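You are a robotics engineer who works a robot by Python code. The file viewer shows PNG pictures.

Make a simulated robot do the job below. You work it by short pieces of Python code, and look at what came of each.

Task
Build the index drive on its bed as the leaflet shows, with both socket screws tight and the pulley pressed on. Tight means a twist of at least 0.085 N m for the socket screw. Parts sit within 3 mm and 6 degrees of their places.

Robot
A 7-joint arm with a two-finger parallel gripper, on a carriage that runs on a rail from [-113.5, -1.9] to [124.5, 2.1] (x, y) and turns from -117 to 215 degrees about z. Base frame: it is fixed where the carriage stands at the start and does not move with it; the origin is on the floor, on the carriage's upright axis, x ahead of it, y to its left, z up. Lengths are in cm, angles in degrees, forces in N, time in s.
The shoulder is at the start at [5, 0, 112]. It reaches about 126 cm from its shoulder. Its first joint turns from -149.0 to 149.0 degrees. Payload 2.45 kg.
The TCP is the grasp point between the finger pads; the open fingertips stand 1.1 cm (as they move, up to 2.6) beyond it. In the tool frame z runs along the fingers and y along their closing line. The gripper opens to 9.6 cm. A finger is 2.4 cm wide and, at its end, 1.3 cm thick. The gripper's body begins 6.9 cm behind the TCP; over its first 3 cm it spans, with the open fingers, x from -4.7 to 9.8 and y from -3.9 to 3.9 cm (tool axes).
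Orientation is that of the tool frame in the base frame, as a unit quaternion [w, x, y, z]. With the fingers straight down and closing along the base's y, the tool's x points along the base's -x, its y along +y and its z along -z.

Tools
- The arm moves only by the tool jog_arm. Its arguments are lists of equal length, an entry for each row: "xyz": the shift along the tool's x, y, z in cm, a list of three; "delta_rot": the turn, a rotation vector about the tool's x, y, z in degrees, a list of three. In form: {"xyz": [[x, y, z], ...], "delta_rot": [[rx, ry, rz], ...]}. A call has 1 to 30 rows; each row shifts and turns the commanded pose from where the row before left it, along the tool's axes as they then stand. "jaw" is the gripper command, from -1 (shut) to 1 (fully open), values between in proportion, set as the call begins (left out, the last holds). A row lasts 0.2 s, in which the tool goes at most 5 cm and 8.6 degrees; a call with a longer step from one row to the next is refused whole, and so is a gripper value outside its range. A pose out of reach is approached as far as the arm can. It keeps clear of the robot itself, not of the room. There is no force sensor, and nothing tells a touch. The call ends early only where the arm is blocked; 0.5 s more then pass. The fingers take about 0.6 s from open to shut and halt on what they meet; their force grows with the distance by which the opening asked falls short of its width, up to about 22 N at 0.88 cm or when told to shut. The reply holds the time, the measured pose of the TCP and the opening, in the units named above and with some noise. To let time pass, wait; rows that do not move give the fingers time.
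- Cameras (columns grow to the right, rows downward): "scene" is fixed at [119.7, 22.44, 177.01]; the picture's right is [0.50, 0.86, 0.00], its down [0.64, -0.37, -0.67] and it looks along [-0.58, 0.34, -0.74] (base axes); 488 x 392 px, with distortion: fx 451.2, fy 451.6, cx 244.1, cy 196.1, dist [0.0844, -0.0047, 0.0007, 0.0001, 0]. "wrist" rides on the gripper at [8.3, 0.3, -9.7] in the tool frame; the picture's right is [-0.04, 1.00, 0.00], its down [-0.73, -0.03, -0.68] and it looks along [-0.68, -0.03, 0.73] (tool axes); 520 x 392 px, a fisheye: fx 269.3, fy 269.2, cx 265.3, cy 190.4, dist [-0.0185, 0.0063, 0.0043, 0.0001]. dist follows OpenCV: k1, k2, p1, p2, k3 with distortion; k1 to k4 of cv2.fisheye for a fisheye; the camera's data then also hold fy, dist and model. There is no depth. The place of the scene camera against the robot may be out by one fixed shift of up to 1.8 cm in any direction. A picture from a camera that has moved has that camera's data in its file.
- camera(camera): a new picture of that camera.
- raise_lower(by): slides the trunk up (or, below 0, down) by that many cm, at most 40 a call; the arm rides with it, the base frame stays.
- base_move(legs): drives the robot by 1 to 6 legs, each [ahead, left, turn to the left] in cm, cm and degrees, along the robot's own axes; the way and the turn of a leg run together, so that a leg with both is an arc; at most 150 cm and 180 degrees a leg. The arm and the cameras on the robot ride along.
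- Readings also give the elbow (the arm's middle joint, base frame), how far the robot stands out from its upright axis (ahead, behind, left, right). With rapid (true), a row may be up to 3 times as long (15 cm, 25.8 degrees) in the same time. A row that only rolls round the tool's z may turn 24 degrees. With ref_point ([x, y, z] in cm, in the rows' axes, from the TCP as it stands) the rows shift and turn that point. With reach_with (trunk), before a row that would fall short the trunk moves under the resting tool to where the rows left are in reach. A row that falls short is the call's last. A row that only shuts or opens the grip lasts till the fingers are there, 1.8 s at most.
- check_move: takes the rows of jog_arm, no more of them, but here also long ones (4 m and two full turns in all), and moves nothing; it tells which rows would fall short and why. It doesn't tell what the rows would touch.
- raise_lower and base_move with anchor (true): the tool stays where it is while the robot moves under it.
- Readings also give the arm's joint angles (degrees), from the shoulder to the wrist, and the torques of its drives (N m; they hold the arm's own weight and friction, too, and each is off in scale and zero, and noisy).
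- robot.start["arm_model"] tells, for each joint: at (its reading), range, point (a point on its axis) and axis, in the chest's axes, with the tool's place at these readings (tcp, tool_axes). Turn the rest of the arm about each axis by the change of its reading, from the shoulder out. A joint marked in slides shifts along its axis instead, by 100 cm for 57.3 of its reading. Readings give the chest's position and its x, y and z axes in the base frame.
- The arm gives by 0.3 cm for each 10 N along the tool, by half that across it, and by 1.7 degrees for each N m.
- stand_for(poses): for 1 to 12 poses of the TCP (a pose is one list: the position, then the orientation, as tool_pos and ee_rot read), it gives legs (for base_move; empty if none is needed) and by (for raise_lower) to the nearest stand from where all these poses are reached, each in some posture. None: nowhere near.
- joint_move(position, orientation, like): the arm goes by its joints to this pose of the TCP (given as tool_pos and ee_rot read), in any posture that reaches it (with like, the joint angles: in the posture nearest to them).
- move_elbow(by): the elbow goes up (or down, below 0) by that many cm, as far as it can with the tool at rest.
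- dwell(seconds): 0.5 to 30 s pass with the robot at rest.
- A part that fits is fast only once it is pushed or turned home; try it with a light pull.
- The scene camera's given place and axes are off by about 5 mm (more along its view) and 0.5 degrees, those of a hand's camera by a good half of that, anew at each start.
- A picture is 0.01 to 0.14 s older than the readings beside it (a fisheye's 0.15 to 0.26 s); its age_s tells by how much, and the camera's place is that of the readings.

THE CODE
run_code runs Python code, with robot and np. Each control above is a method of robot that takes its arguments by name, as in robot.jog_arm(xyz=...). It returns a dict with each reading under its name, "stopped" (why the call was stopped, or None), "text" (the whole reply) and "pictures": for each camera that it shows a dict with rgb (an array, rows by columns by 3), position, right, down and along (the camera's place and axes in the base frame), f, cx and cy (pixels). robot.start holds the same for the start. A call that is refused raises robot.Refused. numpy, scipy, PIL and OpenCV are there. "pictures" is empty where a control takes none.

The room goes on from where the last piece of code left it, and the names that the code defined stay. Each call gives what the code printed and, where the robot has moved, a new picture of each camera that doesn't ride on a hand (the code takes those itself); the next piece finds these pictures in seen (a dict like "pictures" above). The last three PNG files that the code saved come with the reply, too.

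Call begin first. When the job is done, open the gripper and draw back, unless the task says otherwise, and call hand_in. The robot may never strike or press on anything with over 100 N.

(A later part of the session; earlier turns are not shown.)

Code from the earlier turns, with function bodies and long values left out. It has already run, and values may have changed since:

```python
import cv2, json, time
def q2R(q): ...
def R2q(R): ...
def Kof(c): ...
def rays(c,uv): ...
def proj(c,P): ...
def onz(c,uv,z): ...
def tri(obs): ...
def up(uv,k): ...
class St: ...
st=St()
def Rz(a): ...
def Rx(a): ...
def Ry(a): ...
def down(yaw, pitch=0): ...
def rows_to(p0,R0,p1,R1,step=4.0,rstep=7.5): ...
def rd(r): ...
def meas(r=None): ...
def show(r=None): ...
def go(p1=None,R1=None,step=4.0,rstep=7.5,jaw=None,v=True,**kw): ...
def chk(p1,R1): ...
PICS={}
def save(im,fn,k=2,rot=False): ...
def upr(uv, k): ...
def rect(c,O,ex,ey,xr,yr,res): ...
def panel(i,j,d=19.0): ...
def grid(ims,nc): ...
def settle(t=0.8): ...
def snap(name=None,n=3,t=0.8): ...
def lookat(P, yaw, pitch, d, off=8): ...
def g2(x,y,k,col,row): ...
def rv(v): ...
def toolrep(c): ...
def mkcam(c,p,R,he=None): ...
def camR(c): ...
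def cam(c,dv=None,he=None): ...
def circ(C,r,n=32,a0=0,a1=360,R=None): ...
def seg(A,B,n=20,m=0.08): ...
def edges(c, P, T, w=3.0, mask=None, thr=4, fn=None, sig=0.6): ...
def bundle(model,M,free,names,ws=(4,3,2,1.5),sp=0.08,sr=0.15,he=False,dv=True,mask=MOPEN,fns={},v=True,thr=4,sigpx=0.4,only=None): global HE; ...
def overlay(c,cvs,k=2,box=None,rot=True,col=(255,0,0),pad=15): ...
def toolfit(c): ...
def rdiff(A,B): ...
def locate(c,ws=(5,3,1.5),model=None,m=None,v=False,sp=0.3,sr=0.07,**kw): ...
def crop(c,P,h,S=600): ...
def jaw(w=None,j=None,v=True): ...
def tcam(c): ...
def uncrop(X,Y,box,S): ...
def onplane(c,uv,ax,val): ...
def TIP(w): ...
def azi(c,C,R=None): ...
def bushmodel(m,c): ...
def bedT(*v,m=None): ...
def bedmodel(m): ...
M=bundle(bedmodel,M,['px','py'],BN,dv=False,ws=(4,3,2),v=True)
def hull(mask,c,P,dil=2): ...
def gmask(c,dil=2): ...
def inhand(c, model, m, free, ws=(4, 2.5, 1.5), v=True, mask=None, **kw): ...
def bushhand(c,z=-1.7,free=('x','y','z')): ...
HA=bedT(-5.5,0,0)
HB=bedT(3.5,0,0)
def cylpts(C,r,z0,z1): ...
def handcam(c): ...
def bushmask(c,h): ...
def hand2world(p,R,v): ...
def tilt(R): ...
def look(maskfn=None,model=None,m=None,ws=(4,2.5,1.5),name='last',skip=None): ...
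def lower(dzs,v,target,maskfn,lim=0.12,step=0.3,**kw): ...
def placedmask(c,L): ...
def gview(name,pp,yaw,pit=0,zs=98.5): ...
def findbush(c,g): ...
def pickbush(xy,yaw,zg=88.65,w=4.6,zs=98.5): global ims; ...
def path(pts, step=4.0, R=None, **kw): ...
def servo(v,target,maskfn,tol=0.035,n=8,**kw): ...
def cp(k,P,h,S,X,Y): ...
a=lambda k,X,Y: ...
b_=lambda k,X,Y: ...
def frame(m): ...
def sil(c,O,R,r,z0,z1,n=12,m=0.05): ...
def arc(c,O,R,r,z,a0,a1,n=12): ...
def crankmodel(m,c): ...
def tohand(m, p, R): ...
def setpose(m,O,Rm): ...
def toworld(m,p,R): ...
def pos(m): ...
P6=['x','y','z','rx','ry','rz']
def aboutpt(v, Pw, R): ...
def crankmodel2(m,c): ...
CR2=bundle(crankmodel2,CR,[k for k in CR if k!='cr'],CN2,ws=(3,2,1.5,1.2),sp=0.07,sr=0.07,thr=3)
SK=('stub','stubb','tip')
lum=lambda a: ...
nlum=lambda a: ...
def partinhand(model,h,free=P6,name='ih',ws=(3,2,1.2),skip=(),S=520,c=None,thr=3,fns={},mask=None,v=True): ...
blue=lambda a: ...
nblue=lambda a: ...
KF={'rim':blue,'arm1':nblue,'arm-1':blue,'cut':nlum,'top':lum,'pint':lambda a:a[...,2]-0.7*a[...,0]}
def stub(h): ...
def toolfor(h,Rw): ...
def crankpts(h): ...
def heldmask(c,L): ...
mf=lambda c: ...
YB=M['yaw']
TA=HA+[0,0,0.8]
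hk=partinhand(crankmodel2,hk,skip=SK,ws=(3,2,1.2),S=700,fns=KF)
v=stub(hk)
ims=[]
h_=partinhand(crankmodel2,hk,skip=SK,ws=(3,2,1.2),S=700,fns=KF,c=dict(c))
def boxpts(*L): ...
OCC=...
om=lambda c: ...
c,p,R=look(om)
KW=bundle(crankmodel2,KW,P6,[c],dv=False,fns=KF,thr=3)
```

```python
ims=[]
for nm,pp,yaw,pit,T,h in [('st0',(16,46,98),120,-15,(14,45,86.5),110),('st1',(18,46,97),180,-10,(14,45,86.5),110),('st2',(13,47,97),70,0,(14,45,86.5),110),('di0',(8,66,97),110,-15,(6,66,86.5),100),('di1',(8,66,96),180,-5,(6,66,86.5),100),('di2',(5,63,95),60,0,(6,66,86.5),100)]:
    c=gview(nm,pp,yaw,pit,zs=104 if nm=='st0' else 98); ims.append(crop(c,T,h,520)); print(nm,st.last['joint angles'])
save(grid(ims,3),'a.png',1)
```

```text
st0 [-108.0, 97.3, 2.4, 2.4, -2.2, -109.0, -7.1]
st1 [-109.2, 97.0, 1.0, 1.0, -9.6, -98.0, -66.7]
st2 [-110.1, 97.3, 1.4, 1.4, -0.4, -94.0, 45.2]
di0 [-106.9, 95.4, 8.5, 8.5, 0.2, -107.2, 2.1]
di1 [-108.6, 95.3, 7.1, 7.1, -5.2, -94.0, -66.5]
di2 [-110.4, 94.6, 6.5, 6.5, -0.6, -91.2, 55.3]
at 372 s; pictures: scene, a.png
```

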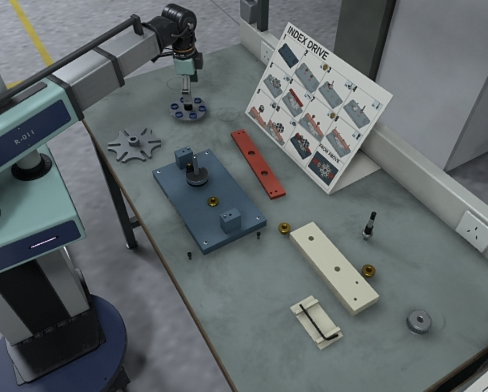

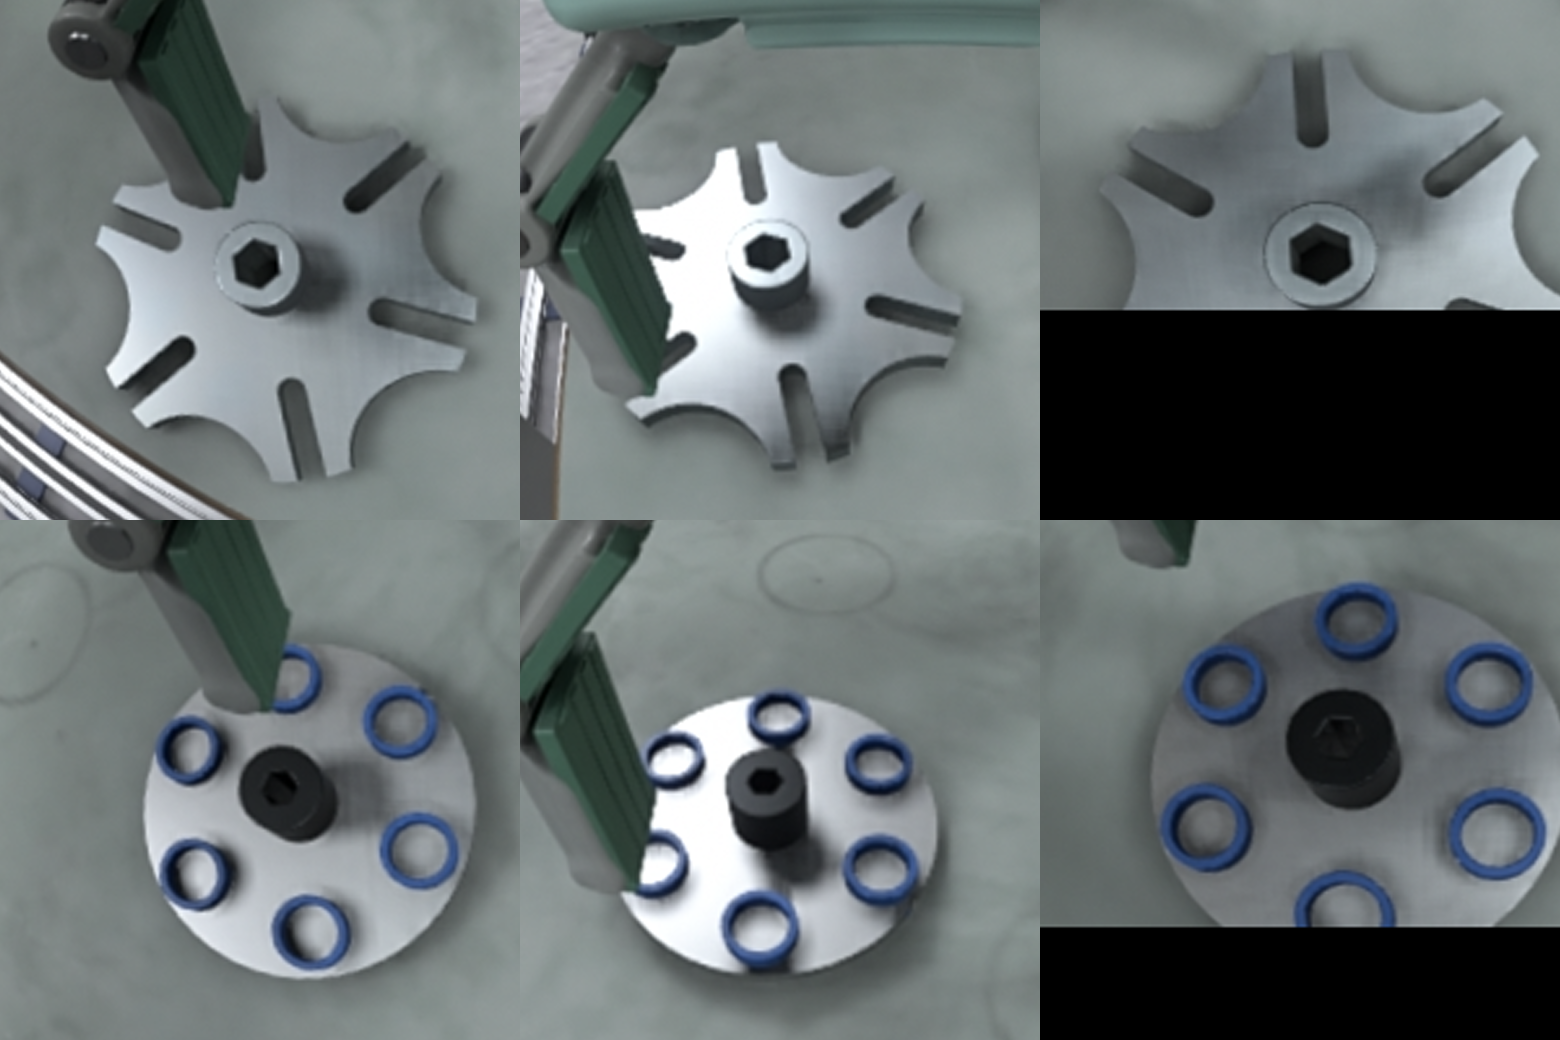

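```python
a=lambda k,X,Y:cp(k,(14,45,86.5),110,520,X,Y); b_=lambda k,X,Y:cp(k,(6,66,86.5),100,520,X,Y)
hub,e=tri([a('st0',257,264),a('st1',248,252),a('st2',280,254)]); print('hub',hub,e)
dh,e=tri([b_('di0',281,265),b_('di1',245,260),b_('di2',298,215)]); print('dial hub',dh,e)
def hexpts(O,R,af,z,ks=range(6),n=4,ph=0,m=0.2):
    r=af/np.sqrt(3); S=[seg(O+R@[r*np.cos(np.radians(ph+60*k)),r*np.sin(np.radians(ph+60*k)),z],O+R@[r*np.cos(np.radians(ph+60*k+60)),r*np.sin(np.radians(ph+60*k+60)),z],n,m) for k in ks]
    return np.vstack([s[0] for s in S]),np.vstack([s[1] for s in S])
def starmodel(m,c):
    # origin: top of hub; x axis along a slot
    R=frame(m); O=pos(m); cv=dict(hex=hexpts(O,R,m['af'],0),hub=arc(c,O,R,m['rh'],-0.02,100,260,12)); z=-m['hh']
    for k in range(6):
        Q=R@Rz(60*k); T=lambda *v:O+Q@np.array(v,float); w=m['w']
        parts=[seg(T(7.6,-w,z),T(m['ri'],-w,z),5),circ(T(m['ri'],0,z),w,5,110,250,Q),seg(T(m['ri'],w,z),T(7.6,w,z),5)]
        cv['s%d'%k]=(np.vstack([p[0] for p in parts]),np.vstack([p[1] for p in parts]))
        cv['c%d'%k]=circ(T(m['d']*np.cos(np.pi/6),m['d']*0.5,z),m['rc'],9,210-48,210+48,Q)
    return cv
P=onz(*a('st0',380,313),85.95); d=P-hub; print(d,np.hypot(*d[:2]))
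STAR=dict(x=hub[0],y=hub[1],z=hub[2],rx=0,ry=0,rz=np.degrees(np.arctan2(d[1],d[0])),af=1.65,rh=1.5,hh=hub[2]-85.95,w=0.53,ri=4.4,d=9,rc=3.05)
def dialmodel(m,c):
    # origin: top of hub; x axis toward a cup
    R=frame(m); O=pos(m); cv=dict(hex=hexpts(O,R,m['af'],0,n=2,ph=30,m=0.3),hub=arc(c,O,R,m['rh'],-0.02,100,260,12),rimf=arc(c,O,R,m['R'],-m['hh'],100,260,20),rimn=arc(c,O,R,m['R'],-m['hh']-m['t'],-70,70,20))
    for k in range(6):
        Pk=O+R@Rz(60*k)@[m['d'],0,0]; cv['o%d'%k]=arc(c,Pk,R,m['ro'],-m['hc'],110,250,7); cv['i%d'%k]=arc(c,Pk,R,m['ri'],-m['hc'],-60,60,5)
    return cv
cup,e=tri([b_('di0',400,201),b_('di1',259,196),b_('di2',317,99)]); print(cup,e)
cup,e=tri([b_('di0',400,201),b_('di2',317,99)]); print(cup,e); d=cup-dh
DIAL=dict(x=dh[0],y=dh[1],z=dh[2],rx=0,ry=0,rz=np.degrees(np.arctan2(d[1],d[0])),af=1.05,rh=1.3,R=5.6,hh=dh[2]-85.7,t=0.58,d=np.hypot(*d[:2]),ro=1.2,ri=0.9,hc=-d[2])
save(grid([overlay(k,starmodel(STAR,cam(k)),520,'auto') for k in('st0','st1','st2')]+[overlay(k,dialmodel(DIAL,cam(k)),520,'auto') for k in('di0','di1','di2')],3),'a.png',1)
```

```text
hub [14.576 44.636 87.914] [0.48, 0.29, 0.24]
dial hub [ 7.553 65.662 88.582] [1.14, 1.03, 0.92]
[ 4.268  0.556 -1.964] 4.3035463060970836
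[ 9.982 66.609 93.011] [29.42, 14.87, 22.13]
[10.218 69.353 86.636] [0.0, 0.0]
at 372 s; pictures: a.png
```

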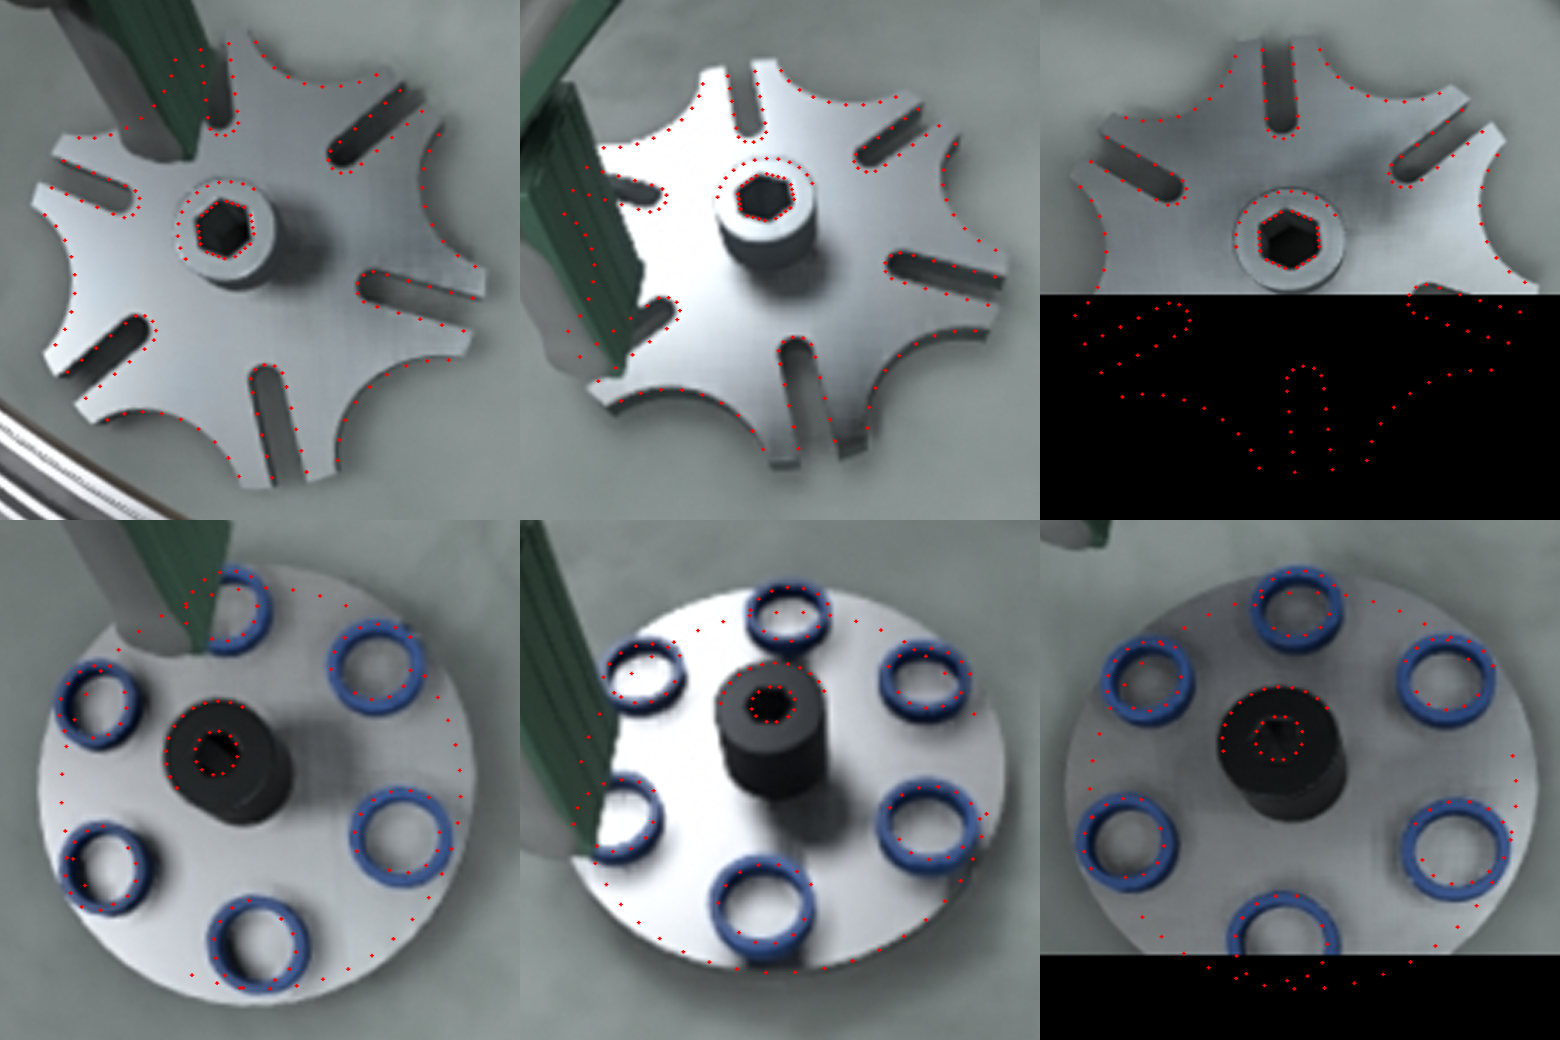

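```python
STAR.update(ri=4.5)
STAR=bundle(starmodel,STAR,[k for k in STAR if k not in('rx','ry','d')],['st0','st1','st2'],ws=(3,2,1.5),sp=0.07,sr=0.07)
DIAL.update(R=6.0,hh=2.4,t=0.5,ro=1.3,ri=1.0)
DIAL=bundle(dialmodel,DIAL,[k for k in DIAL if k not in('rx','ry')],['di0','di1','di2'],ws=(4,3,2,1.5),sp=0.07,sr=0.07)
def hexsil(c,O,R,af,z0,z1,n=6):
    C=R.T@(c['position']-O); r=af/np.sqrt(3); a=np.radians(60*np.arange(6)); V=np.c_[r*np.cos(a),r*np.sin(a)]
    d=V-C[:2]; ang=np.arctan2(-C[0]*d[:,1]+C[1]*d[:,0],-(d@C[:2])); i,j=np.argmax(ang),np.argmin(ang)
    s1=seg(O+R@np.r_[V[j],z0],O+R@np.r_[V[j],z1],n,0.1); s2=seg(O+R@np.r_[V[i],z1],O+R@np.r_[V[i],z0],n,0.1)
    return np.vstack([s1[0],s2[0]]),np.vstack([s1[1],s2[1]])
def hexfar(c,O,R,af,z,n=3,far=True):
    a=azi(c,O,R); k0=int(np.floor((a+(180 if far else 0))/60)); return hexpts(O,R,af,z,[k0-1,k0,k0+1],n,0,0.25)
def shaftmodel(m,c):
    R=frame(m); O=pos(m)
    return dict(top=hexfar(c,O,R,m['a1']-0.04,-0.02),h1=hexsil(c,O,R,m['a1'],-m['z1']+0.3,-0.2),h2=hexsil(c,O,R,m['a2'],-m['z3']+0.9,-m['z2']-0.2),
       h2t=hexfar(c,O,R,m['a2']-0.04,-m['z2'],2),rd=sil(c,O,R,m['r'],-m['z2']+0.9,-m['z1']-0.2,5),col=arc(c,O,R,m['rc'],-m['z4'],-75,75,12),ct=arc(c,O,R,m['rc'],-m['z3'],95,125,3),ct2=arc(c,O,R,m['rc'],-m['z3'],235,265,3),bot=arc(c,O,R,m['r']-0.04,-m['H']+0.02,-60,60,6))
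a=lambda k,X,Y:cp(k,(75.65,82,90.3),62,500,X,Y)
def zon(o,xy):
    c,uv=o; d=rays(c,uv)[0]; t=((np.array(xy)-c['position'][:2])@d[:2])/(d[:2]@d[:2]); return c['position'][2]+t*d[2]
for Y,X in[(560,275),(645,265),(748,252),(830,242),(925,229)]: print(zon(a('cr5',X,Y-500),(75.65,81.98)))
cc=cam('cr3'); print([np.degrees(np.arctan2(*(onz(*a('cr3',X,Y-500),95.1)-[75.65,81.98,0])[1::-1]))%60 for X,Y in[(308,658),(293,631),(260,631),(243,658)]])
SH=dict(x=75.654,y=81.979,z=95.12,rx=0,ry=0,rz=0,a1=1.0,a2=1.6,r=0.59,z1=2.1,z2=4.6,z3=7.2,z4=8.0,rc=1.3,H=10.0)
SN=['cr0','cr1','cr2','cr3','cr5','cr6']
save(grid([overlay(k,starmodel(STAR,cam(k)),520,'auto') for k in('st0','st1','st2')]+[overlay(k,dialmodel(DIAL,cam(k)),520,'auto') for k in('di0','di1','di2')],3),'a.png',1)
save(grid([overlay(k,shaftmodel(SH,cam(k)),500,'auto',pad=8) for k in SN],3),'b.png',1)
```

```text
x=14.530(0.047) y=44.642(0.042) z=87.800(0.076) rz=7.680(0.051) af=1.677(0.010) rh=1.522(0.010) hh=1.751(0.018) w=0.534(0.004) ri=4.506(0.016) rc=3.070(0.015)
   st0 164 med|e| 0.10 [ 0.075 -0.023  0.012 -0.001 -0.022 -0.016]
   st1 152 med|e| 0.13 [-0.007  0.056 -0.008  0.026 -0.006  0.024]
   st2 111 med|e| 0.11 [-0.068 -0.033 -0.004 -0.002  0.027 -0.012]
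x=7.523(0.057) y=65.628(0.045) z=88.489(0.116) rz=53.800(0.068) af=1.045(0.018) rh=1.395(0.012) R=6.025(0.035) hh=2.183(0.029) t=-0.017(0.048) d=4.517(0.026) ro=1.259(0.011) ri=0.937(0.009) hc=1.587(0.029)
   di0 114 med|e| 0.10 [-0.022 -0.032  0.022 -0.018  0.01   0.001]
   di1 109 med|e| 0.15 [-0.011  0.057 -0.021 -0.005  0.018 -0.01 ]
   di2 112 med|e| 0.11 [ 0.033 -0.024 -0.002 -0.011 -0.001  0.006]
94.98261819962303
92.98859178575485
90.36061302487052
88.04960504533857
85.03351565557513
[np.float64(57.96667512270407), np.float64(50.80497230967544), np.float64(48.08970703918621), np.float64(57.539086289748354)]
at 372 s; pictures: a.png, b.png
```

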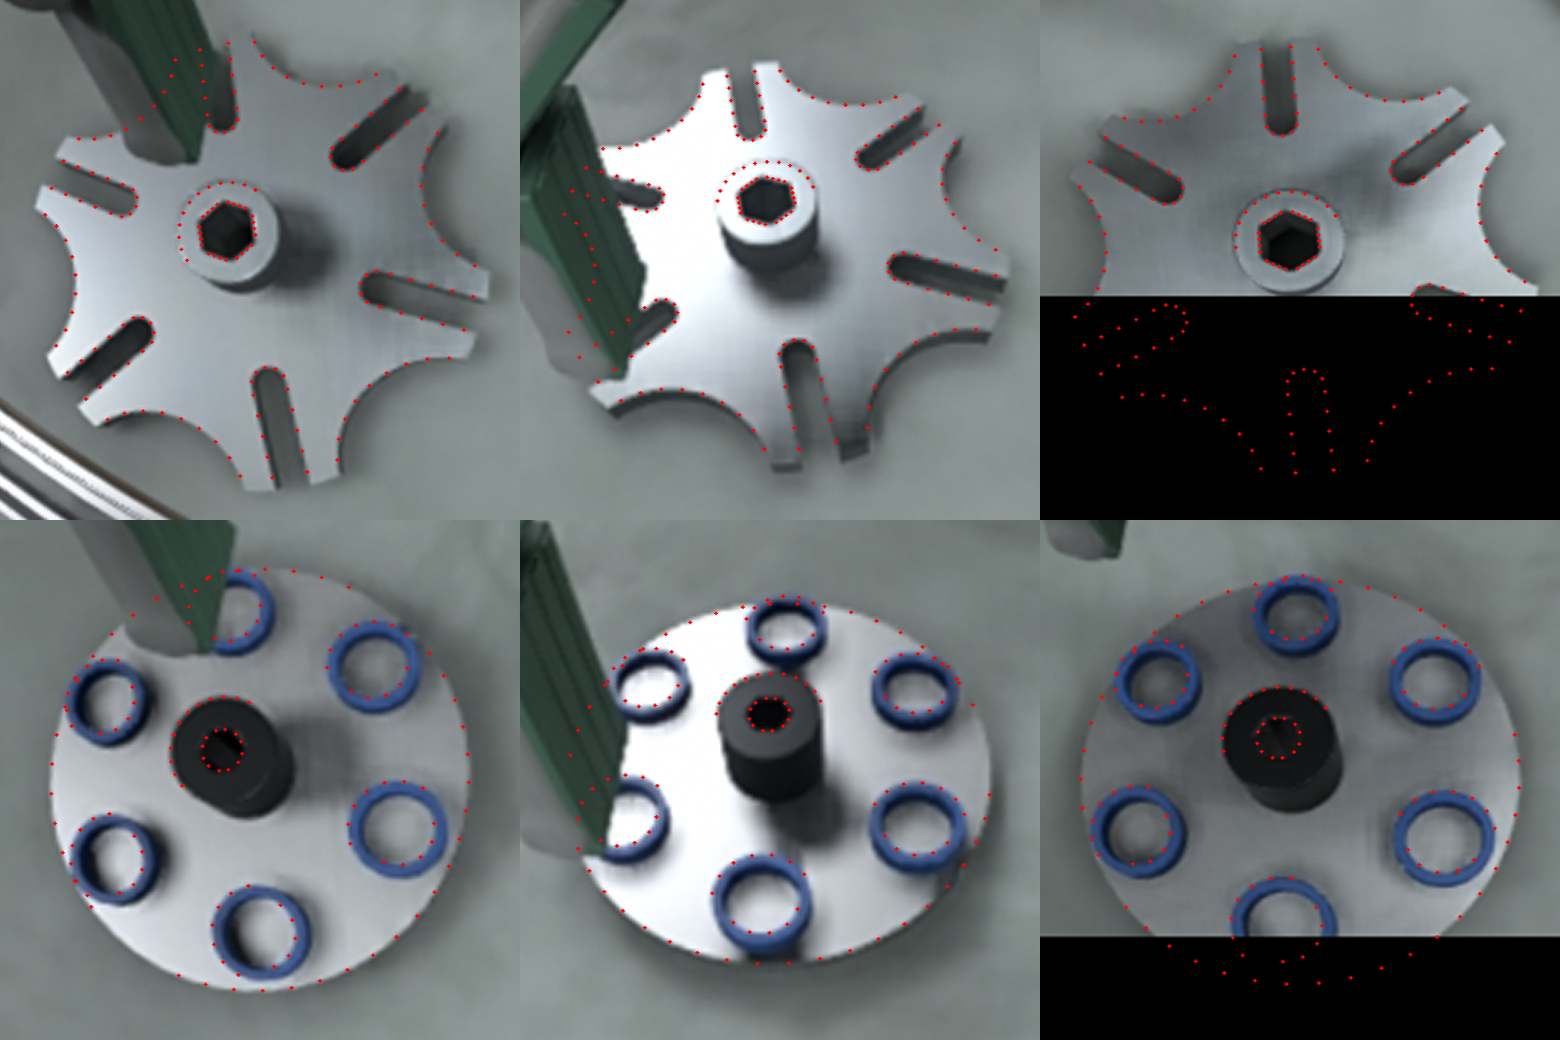

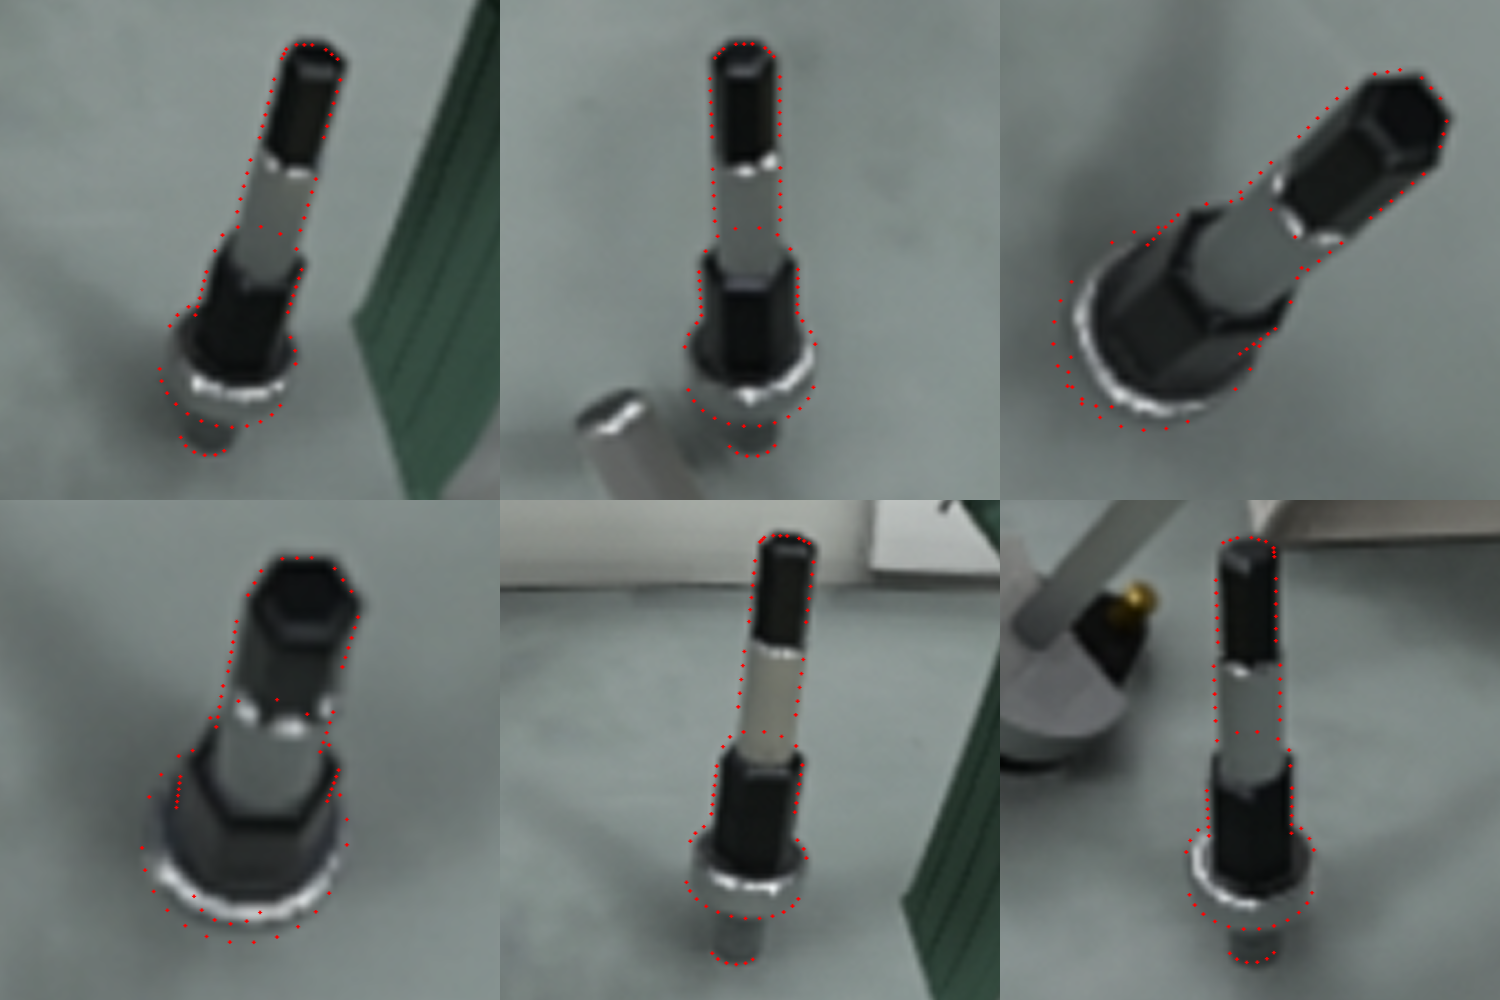

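```python
SH.update(rz=-7,z2=4.8,rc=1.2)
for k in SN: PICS[k]['skip']=('h2t','rd','ct','ct2')+(('bot',) if k in('cr2','cr3') else ())+(('top',) if k=='cr6' else ()); PICS[k]['dv']=np.zeros(6)
SF={'top':lum,'h1':lum,'h2':lum,'bot':lum}
SH=bundle(shaftmodel,SH,['x','y','z','rz','a1','a2','rc','z4','H'],SN,ws=(3,2,1.2),sp=0.07,sr=0.07,fns=SF)
save(grid([overlay(k,shaftmodel(SH,cam(k)),500,'auto',pad=8) for k in SN],3),'b.png',1)
go([st.p[0],st.p[1],104],v=False); go([40,60,106],down(90),v=False); jaw(3.2)
ys=(SH['rz']+60+60-0)%60+60  # fingers close along the normal of a flat when the camera looks along a corner
print(ys)
go([SH['x'],SH['y'],106],down(ys),v=False); go([SH['x'],SH['y'],99.5],step=2)
c=snap('sh0'); c['mask']=gmask(c,1); c['skip']=('h2t','rd','ct','ct2','bot'); m=bundle(shaftmodel,SH,['rz'],[c],sp=0.1,sr=0.07,fns=SF); p,R=toolfit(c); print(p-st.p,rdiff(R,st.R))
save(overlay(c,shaftmodel(m,cam(c)),700,'auto'),'a.png',1)
```

```text
x=75.717(0.032) y=81.988(0.041) z=95.090(0.047) rz=-4.200(1.305) a1=0.942(0.009) a2=1.522(0.014) rc=0.777(0.024) z4=8.522(0.048) H=10.054(0.035)
   cr0 43 med|e| 0.14 [ 0.041 -0.024 -0.044 -0.001 -0.006 -0.012]
   cr1 42 med|e| 0.14 [-0.031 -0.009 -0.047  0.031  0.031  0.002]
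   cr2 36 med|e| 0.11 [ 0.086  0.03   0.072 -0.019 -0.002 -0.004]
   cr3 39 med|e| 0.21 [ 0.092 -0.075  0.007 -0.023  0.002 -0.006]
   cr5 46 med|e| 0.14 [-0.131  0.026 -0.039 -0.001  0.015  0.028]
   cr6 37 med|e| 0.12 [-0.057  0.051  0.051  0.002  0.013 -0.007]
grip 3.25 
115.79969518474941
t 380.9 pos [ 83.42  78.13 100.11] err [ 7.703 -3.858  0.61 ] rerr [ 3.32  0.76 -5.18] grip 3.25 J [-57.6, 96.2, 12.9, 12.9, 2.2, -93.7, -52.8]  
rz=103.035(114295.901)
    10 med|e| 0.21 [ 0.074 -0.036 -0.049 -0.005 -0.012 -0.   ]
[ 7.692 -3.97   0.483] [ 3.225  0.674 -5.182]
at 382 s; pictures: scene, b.png, a.png
```

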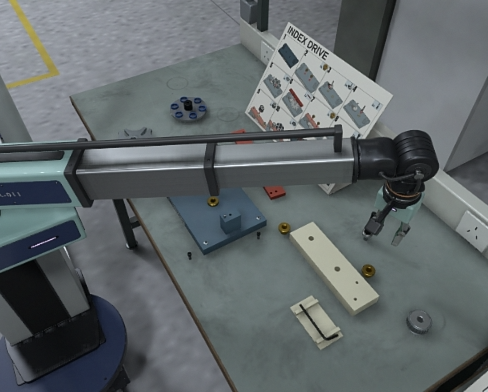

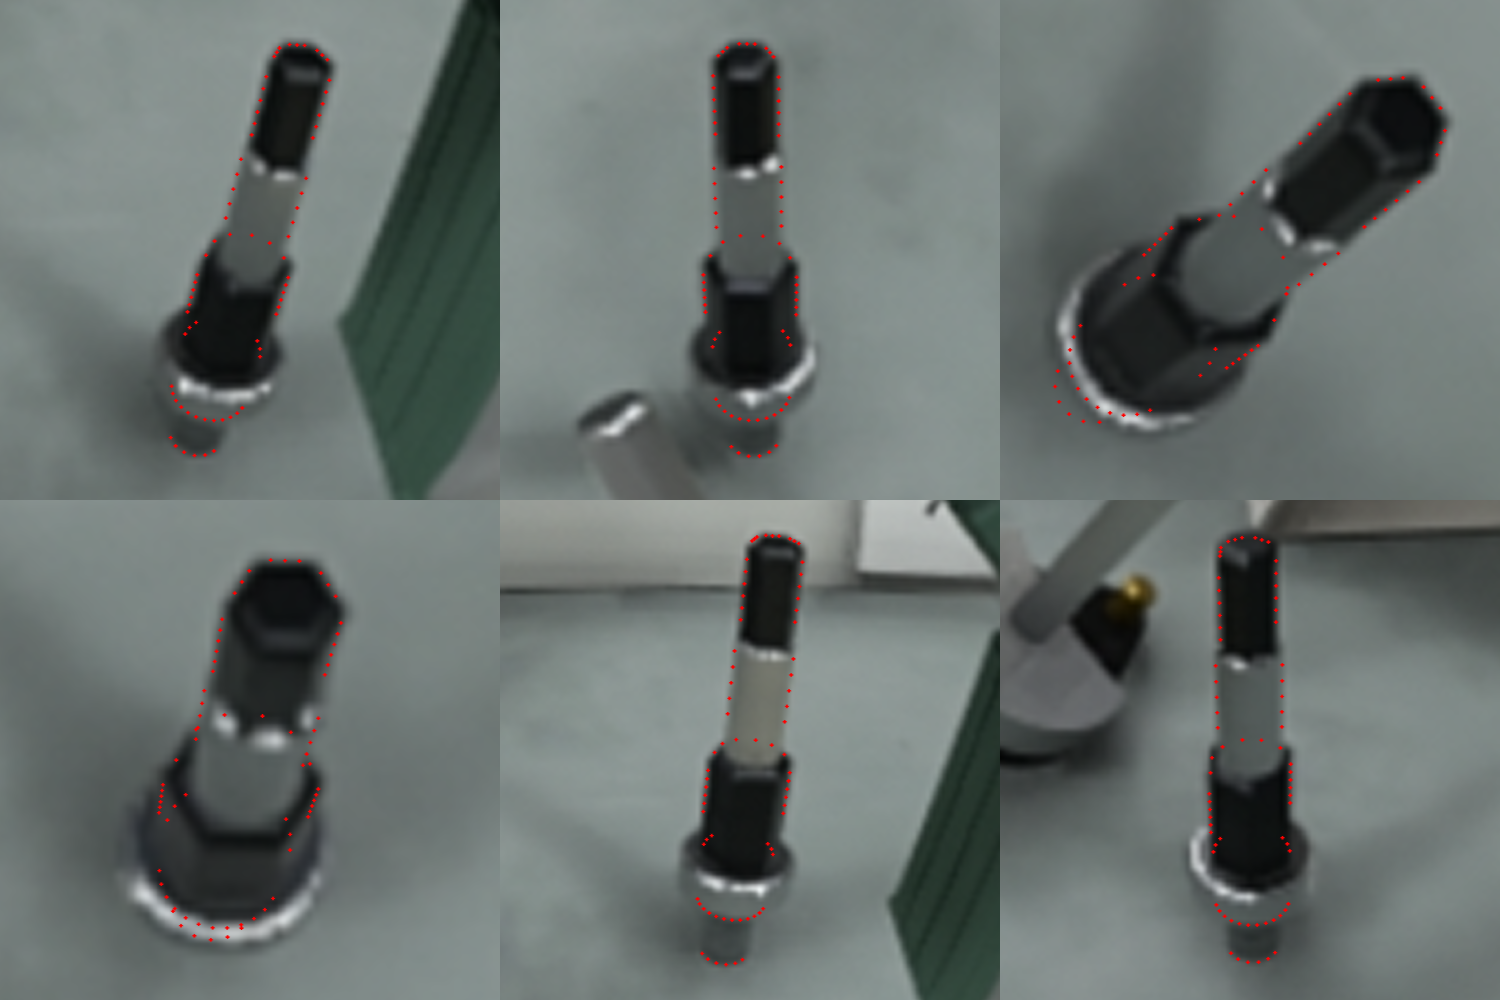

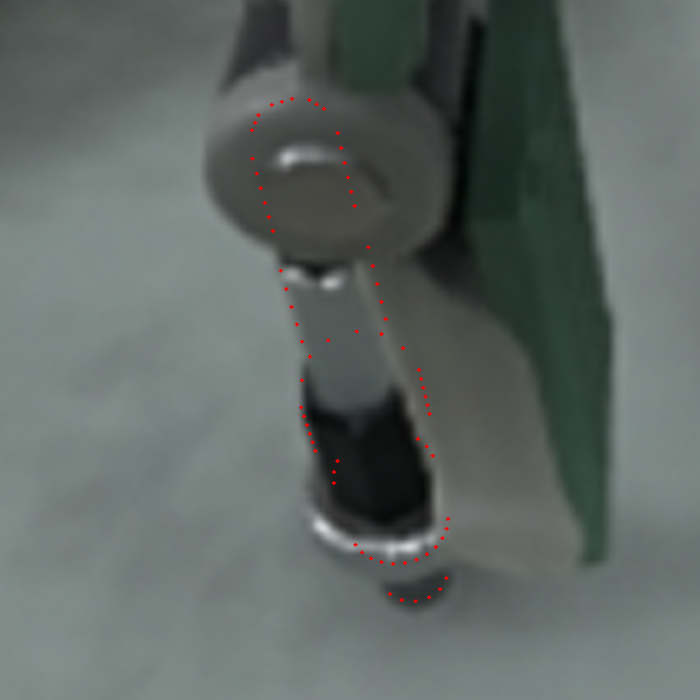

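```python
for k in ('st0','st1','st2','di0'): c=PICS[k]; print(k,c['meas'][0]-c['cmd'][0],rdiff(c['meas'][1],c['cmd'][1]))
STD=set(robot.start.keys())-{'arm_model'}
class Off(Exception): pass
def guard(r,tol=0.9,rtol=2.0):
    extra=[k for k in r if k not in STD]
    p,R=meas(r); e=np.linalg.norm(p-st.p); a=np.linalg.norm(rdiff(R,st.R))
    if extra: print('EXTRA',{k:r[k] for k in extra})
    if r['stopped'] or e>tol or a>rtol:
        print(r['text']); print('cmd',st.p,'err',p-st.p,rdiff(R,st.R)); raise Off('pose differs')
def go(p1=None,R1=None,step=4.0,rstep=7.5,jaw=None,v=False,tol=0.9,rtol=2.0,**kw):
    p1=st.p.copy() if p1 is None else np.array(p1,float); R1=st.R.copy() if R1 is None else R1
    X,D=rows_to(st.p,st.R,p1,R1,step,rstep)
    if jaw is not None: kw['jaw']=float(jaw); st.jaw=jaw
    for i in range(0,len(X),30):
        r=rd(robot.jog_arm(xyz=X[i:i+30],delta_rot=D[i:i+30],**kw))
        for x,d in zip(X[i:i+30],D[i:i+30]): st.p=st.p+st.R@x; st.R=st.R@rv(d)
        guard(r,tol,rtol)
    st.p=p1; st.R=R1
    if v: show(r)
    return r
def resync():
    c=snap(n=1); p,R=toolrep(c); p2,R2=c['meas']; st.p=(p+p2)/2; st.R=R
resync(); go([st.p[0],st.p[1],107],v=True); go([50,58,107],down(90),v=True); jaw(9.6)
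def register(L,maskfn,**kw):
    E=[]
    for pp,yaw in L:
        go(pp,down(yaw)); c,p,R=look(maskfn,ws=(6,4,2,1.5),**kw); E.append(np.r_[p-st.p,rdiff(R,st.R)]); print(E[-1],c['dv'][:3])
    e=np.mean(E,0); st.p=st.p+e[:3]; st.R=rv(e[3:])@st.R; print('applied',e)
register([((48,55,104),90),((43,54,104),60),((45,56,104),120),((50,54,104),90),((44,53,105),90)],om)
```

```text
st0 [ 4.74  1.74 -0.45] [ 3.03   0.77  -5.272]
st1 [ 4.76  1.39 -0.27] [ 2.983  0.691 -5.15 ]
st2 [ 4.85  1.85 -0.18] [ 3.192  0.836 -5.162]
di0 [6.69 2.23 1.03] [ 3.174  0.812 -5.028]
EXTRA {"joints allow a turn about the tool's z of": [220.0, -120.0]}
t 383.4 pos [ 83.57  78.17 107.11] err [0.192 0.073 0.11 ] rerr [0.09 0.07 0.  ] grip 3.25 J [-57.6, 100.4, 13.2, 13.2, 2.2, -97.9, -52.6]  
EXTRA {"joints allow a turn about the tool's z of": [180.0, -150.0]}
t 386.2 pos [ 50.2   57.89 107.15] err [ 0.2  -0.11  0.15] rerr [-0.16  0.    0.16] grip 3.25 J [-75.5, 105.8, 4.5, 4.5, 0.0, -105.9, -14.5]  
grip 9.6 
EXTRA {"joints allow a turn about the tool's z of": [180.0, -150.0]}
[ 0.098 -0.042  0.153 -0.096  0.092  0.101] [-0.028 -0.086 -0.125]
EXTRA {"joints allow a turn about the tool's z of": [150.0, -190.0]}
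[ 0.102 -0.038  0.179  0.227  0.384  0.22 ] [-0.012 -0.088 -0.04 ]
EXTRA {"joints allow a turn about the tool's z of": [210.0, -130.0]}
[ 0.059 -0.021  0.188 -0.073  0.388 -0.013] [-0.109 -0.029 -0.01 ]
EXTRA {"joints allow a turn about the tool's z of": [180.0, -150.0]}
[ 0.137  0.014  0.165 -0.031  0.234  0.22 ] [ 0.066  0.035 -0.096]
EXTRA {"joints allow a turn about the tool's z of": [180.0, -160.0]}
[ 0.157 -0.039  0.186 -0.052  0.215  0.261] [-0.009 -0.025  0.007]
applied [ 0.11  -0.025  0.174 -0.005  0.263  0.158]
at 397 s; pictures: scene
```

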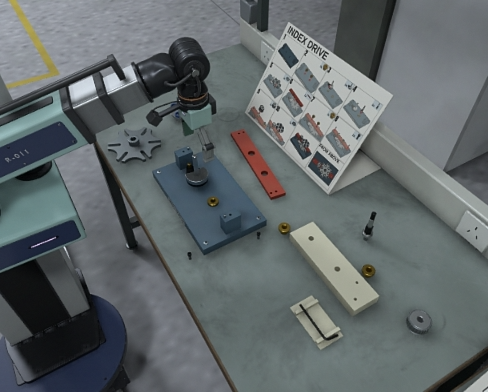

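```python
STD.add("joints allow a turn about the tool's z of")
jaw(3.2); SH.update(rc=1.2,z4=8.0,H=10.0,z=95.1)
go([60,68,106],down(100)); go([SH['x'],SH['y'],106],down(ys)); go([SH['x'],SH['y'],99.5],step=2,v=True)
SSK=('h2t','rd','ct','ct2','bot','col')
c=snap('sh0'); c['mask']=gmask(c,1); c['skip']=SSK; m=bundle(shaftmodel,SH,['rz'],[c],sp=0.1,sr=0.07,fns=SF); p,R=toolfit(c); print(p-st.p,rdiff(R,st.R))
save(overlay(c,shaftmodel(m,cam(c)),700,'auto'),'a.png',1)
```

```text
grip 3.17 
t 403.6 pos [75.77 81.85 99.63] err [ 0.053 -0.138  0.13 ] rerr [-0.1   0.06 -0.07] grip 3.17 J [-63.5, 95.8, 13.0, 13.0, 0.1, -95.9, -52.1]  
rz=0.332(1.805)
    29 med|e| 0.09 [ 0.025 -0.091 -0.077 -0.002 -0.008  0.   ]
[ 0.044 -0.052  0.115] [-0.047  0.069 -0.043]
at 404 s; pictures: scene, a.png
```

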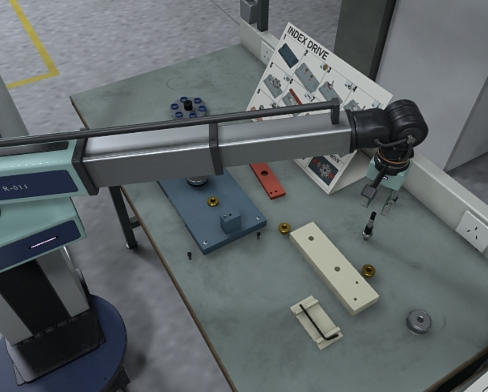

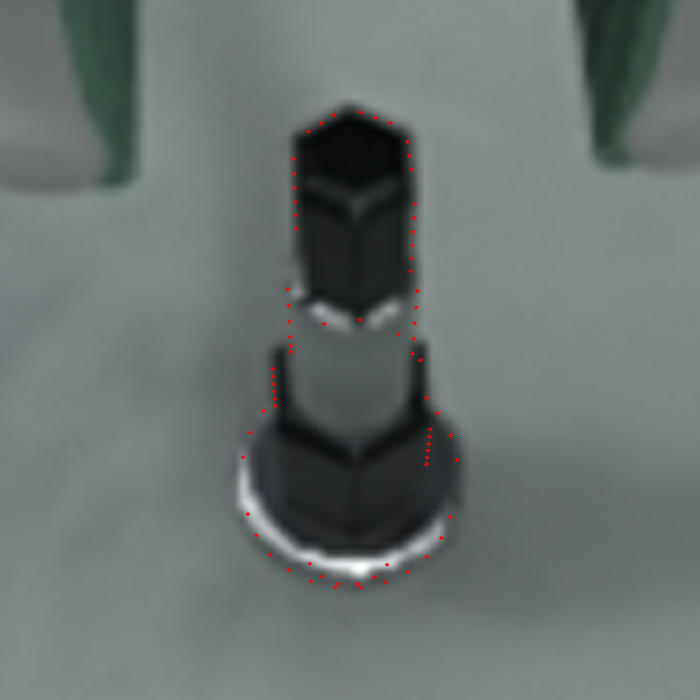

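```python
go([SH['x']-0.03,SH['y']+0.04,95.70],step=1.0)
c=snap('sh1'); c['mask']=gmask(c,1); c['skip']=SSK; m=bundle(shaftmodel,SH,['rz'],[c],sp=0.1,sr=0.07,fns=SF); p,R=toolfit(c); print(p-st.p,rdiff(R,st.R),c['meas'][0]-st.p)
hs=tohand(m,p,R); print({k:round(hs[k],3) for k in P6}); ims=[]
hs=partinhand(shaftmodel,hs,['x','y','rz'],skip=SSK,fns=SF,c=c,S=700)
save(ims[0],'a.png',1)
```

```text
rz=-7.625(0.000)
    30 med|e| 0.21 [-0.016  0.022 -0.091  0.007 -0.014  0.001]
[ 0.037 -0.031 -0.018] [ 0.006 -0.016 -0.043] [ 0.153 -0.108  0.14 ]
{'x': np.float64(-0.005), 'y': np.float64(0.01), 'z': np.float64(-0.582), 'rx': np.float64(0.017), 'ry': np.float64(-0.001), 'rz': np.float64(-123.381)}
x=-0.005(0.018) y=0.010(0.000) rz=-123.381(0.000)
    32 med|e| 0.21
at 406 s; pictures: scene, a.png
```

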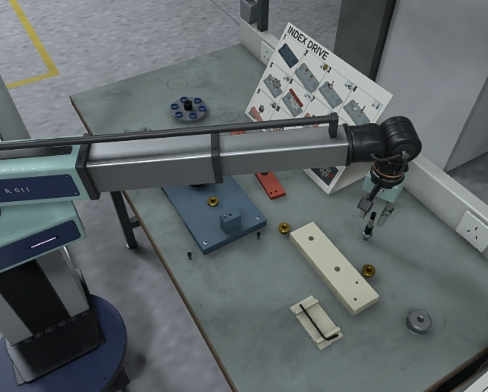

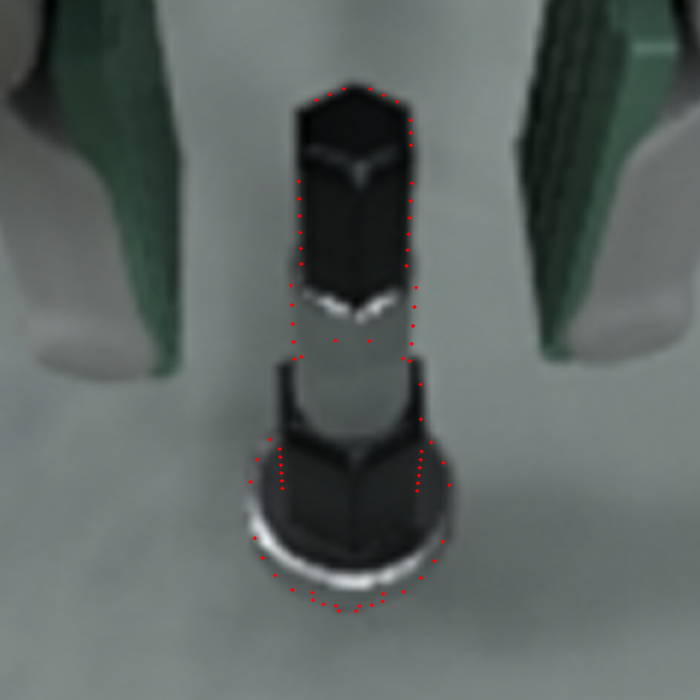

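```python
go(st.p+[0,0,0.12]); jaw(1.8); c0=snap('sh2'); jaw(1.3); jaw(j=-1); c1=snap('sh3'); go(st.p+[0,0,2.0],step=0.6); c2=snap('sh4')
hs.update(z=-0.70,x=0,y=0,rz=0,rx=0,ry=0)
ims=[overlay(handcam(c),shaftmodel(hs,handcam(c)),520,(261,135,55)) for c in(c0,c1,c2)]
save(grid(ims,3),'a.png',1)
def shift(ca,cb,box,sr=6):
    x0,y0,x1,y1=[int(v) for v in box]; k=8
    A=cv2.resize(ca['img'][y0:y1,x0:x1],None,fx=k,fy=k,interpolation=cv2.INTER_CUBIC); B=cv2.resize(cb['img'][y0-sr:y1+sr,x0-sr:x1+sr],None,fx=k,fy=k,interpolation=cv2.INTER_CUBIC)
    r=cv2.matchTemplate(B,A,cv2.TM_CCOEFF_NORMED); _,mx,_,l=cv2.minMaxLoc(r); return np.array(l)/k-sr,round(mx,3)
u=proj(handcam(c0),[0,0,-0.7]); u2=proj(handcam(c0),[0,0,-7.5]); print(u,u2)
for c in(c1,c2): print(shift(c0,c,(u[0]-7,u[1]-8,u[0]+7,u[1]+14)),shift(c0,c,(u2[0]-18,u2[1]-20,u2[0]+18,u2[1]+14)))
```

```text
grip 1.78 
grip 1.3 
grip 1.05 
[263.33  163.615] [264.395 105.529]
(array([1., 0.]), 0.998) (array([0.125, 0.   ]), 0.988)
(array([1., 0.]), 0.998) (array([0.25, 0.  ]), 0.982)
at 414 s; pictures: scene, a.png
```

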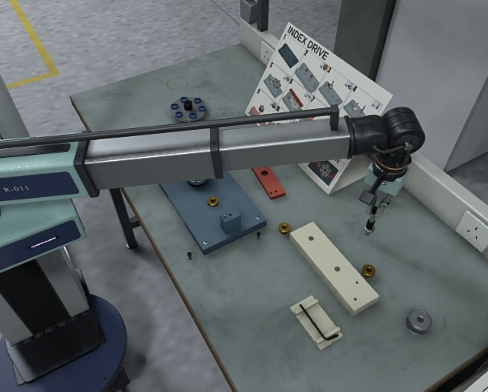

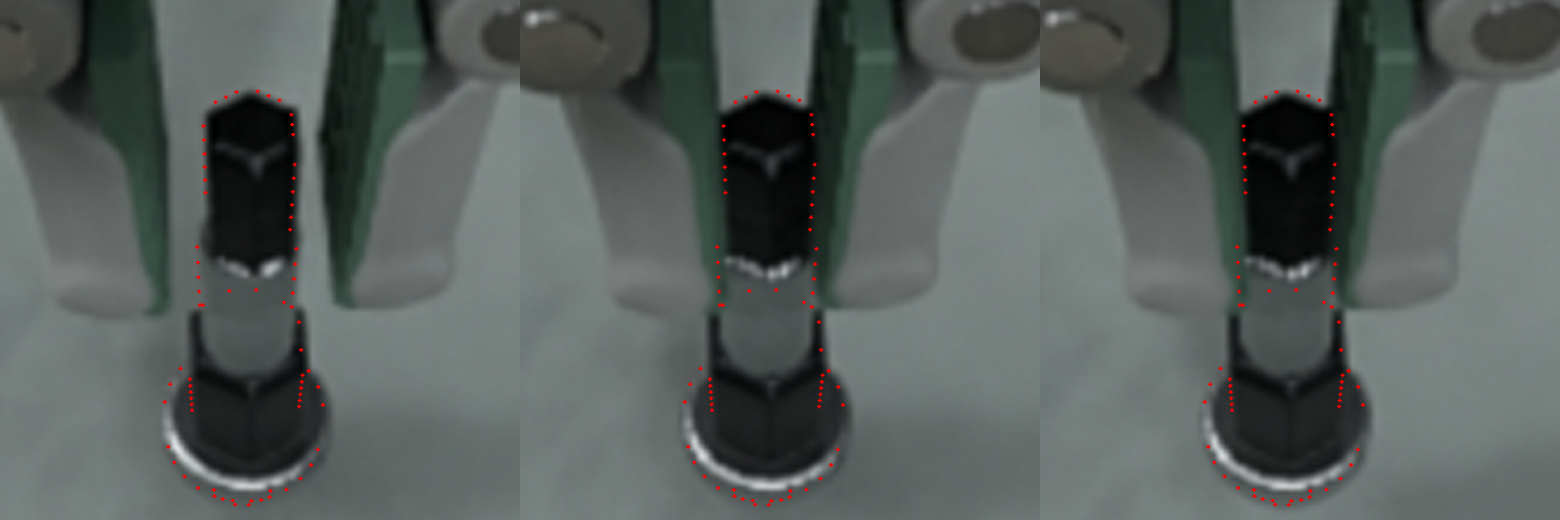

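```python
go([st.p[0],st.p[1],106.5],step=2); go([62,68,106.5],down(105),step=3); go([HB[0],HB[1],106.5],down(YB+90),step=3)
v=[-0.02,-0.03,-10.70]; TB=HB+[0,0,0.8]
mf=lambda c:heldmask(c,[cylpts((0,0),0.62,-0.7,-10.7),cylpts((0,0),1.25,-5.5,-8.8)])
go([HB[0],HB[1],TB[2]+10.7+1.5],step=2)
c,p,R=servo(v,TB+[0,0,0.25],mf)
print(shift(c2,c,(u[0]-7,u[1]-8,u[0]+7,u[1]+14)),shift(c2,c,(u2[0]-10,u2[1]-18,u2[0]+10,u2[1]+14)))
save(overlay(c,bedmodel(M),2),'a.png',1); save(crop(c,TB+[0,0,2],50,600),'b.png',1)
```

```text
servo err [ 0.016 -0.073  1.195] tilt [ 0.07 -0.  ]
  servo err [0.069 0.021 0.005] tilt [0.04 0.04]
  servo err [-0.022  0.073 -0.001] tilt [ 0.06 -0.02]
  servo err [0.001 0.031 0.066] tilt [0.03 0.06]
(array([0.125, 0.   ]), 0.991) (array([0.25 , 0.125]), 0.924)
at 426 s; pictures: scene, a.png, b.png
```

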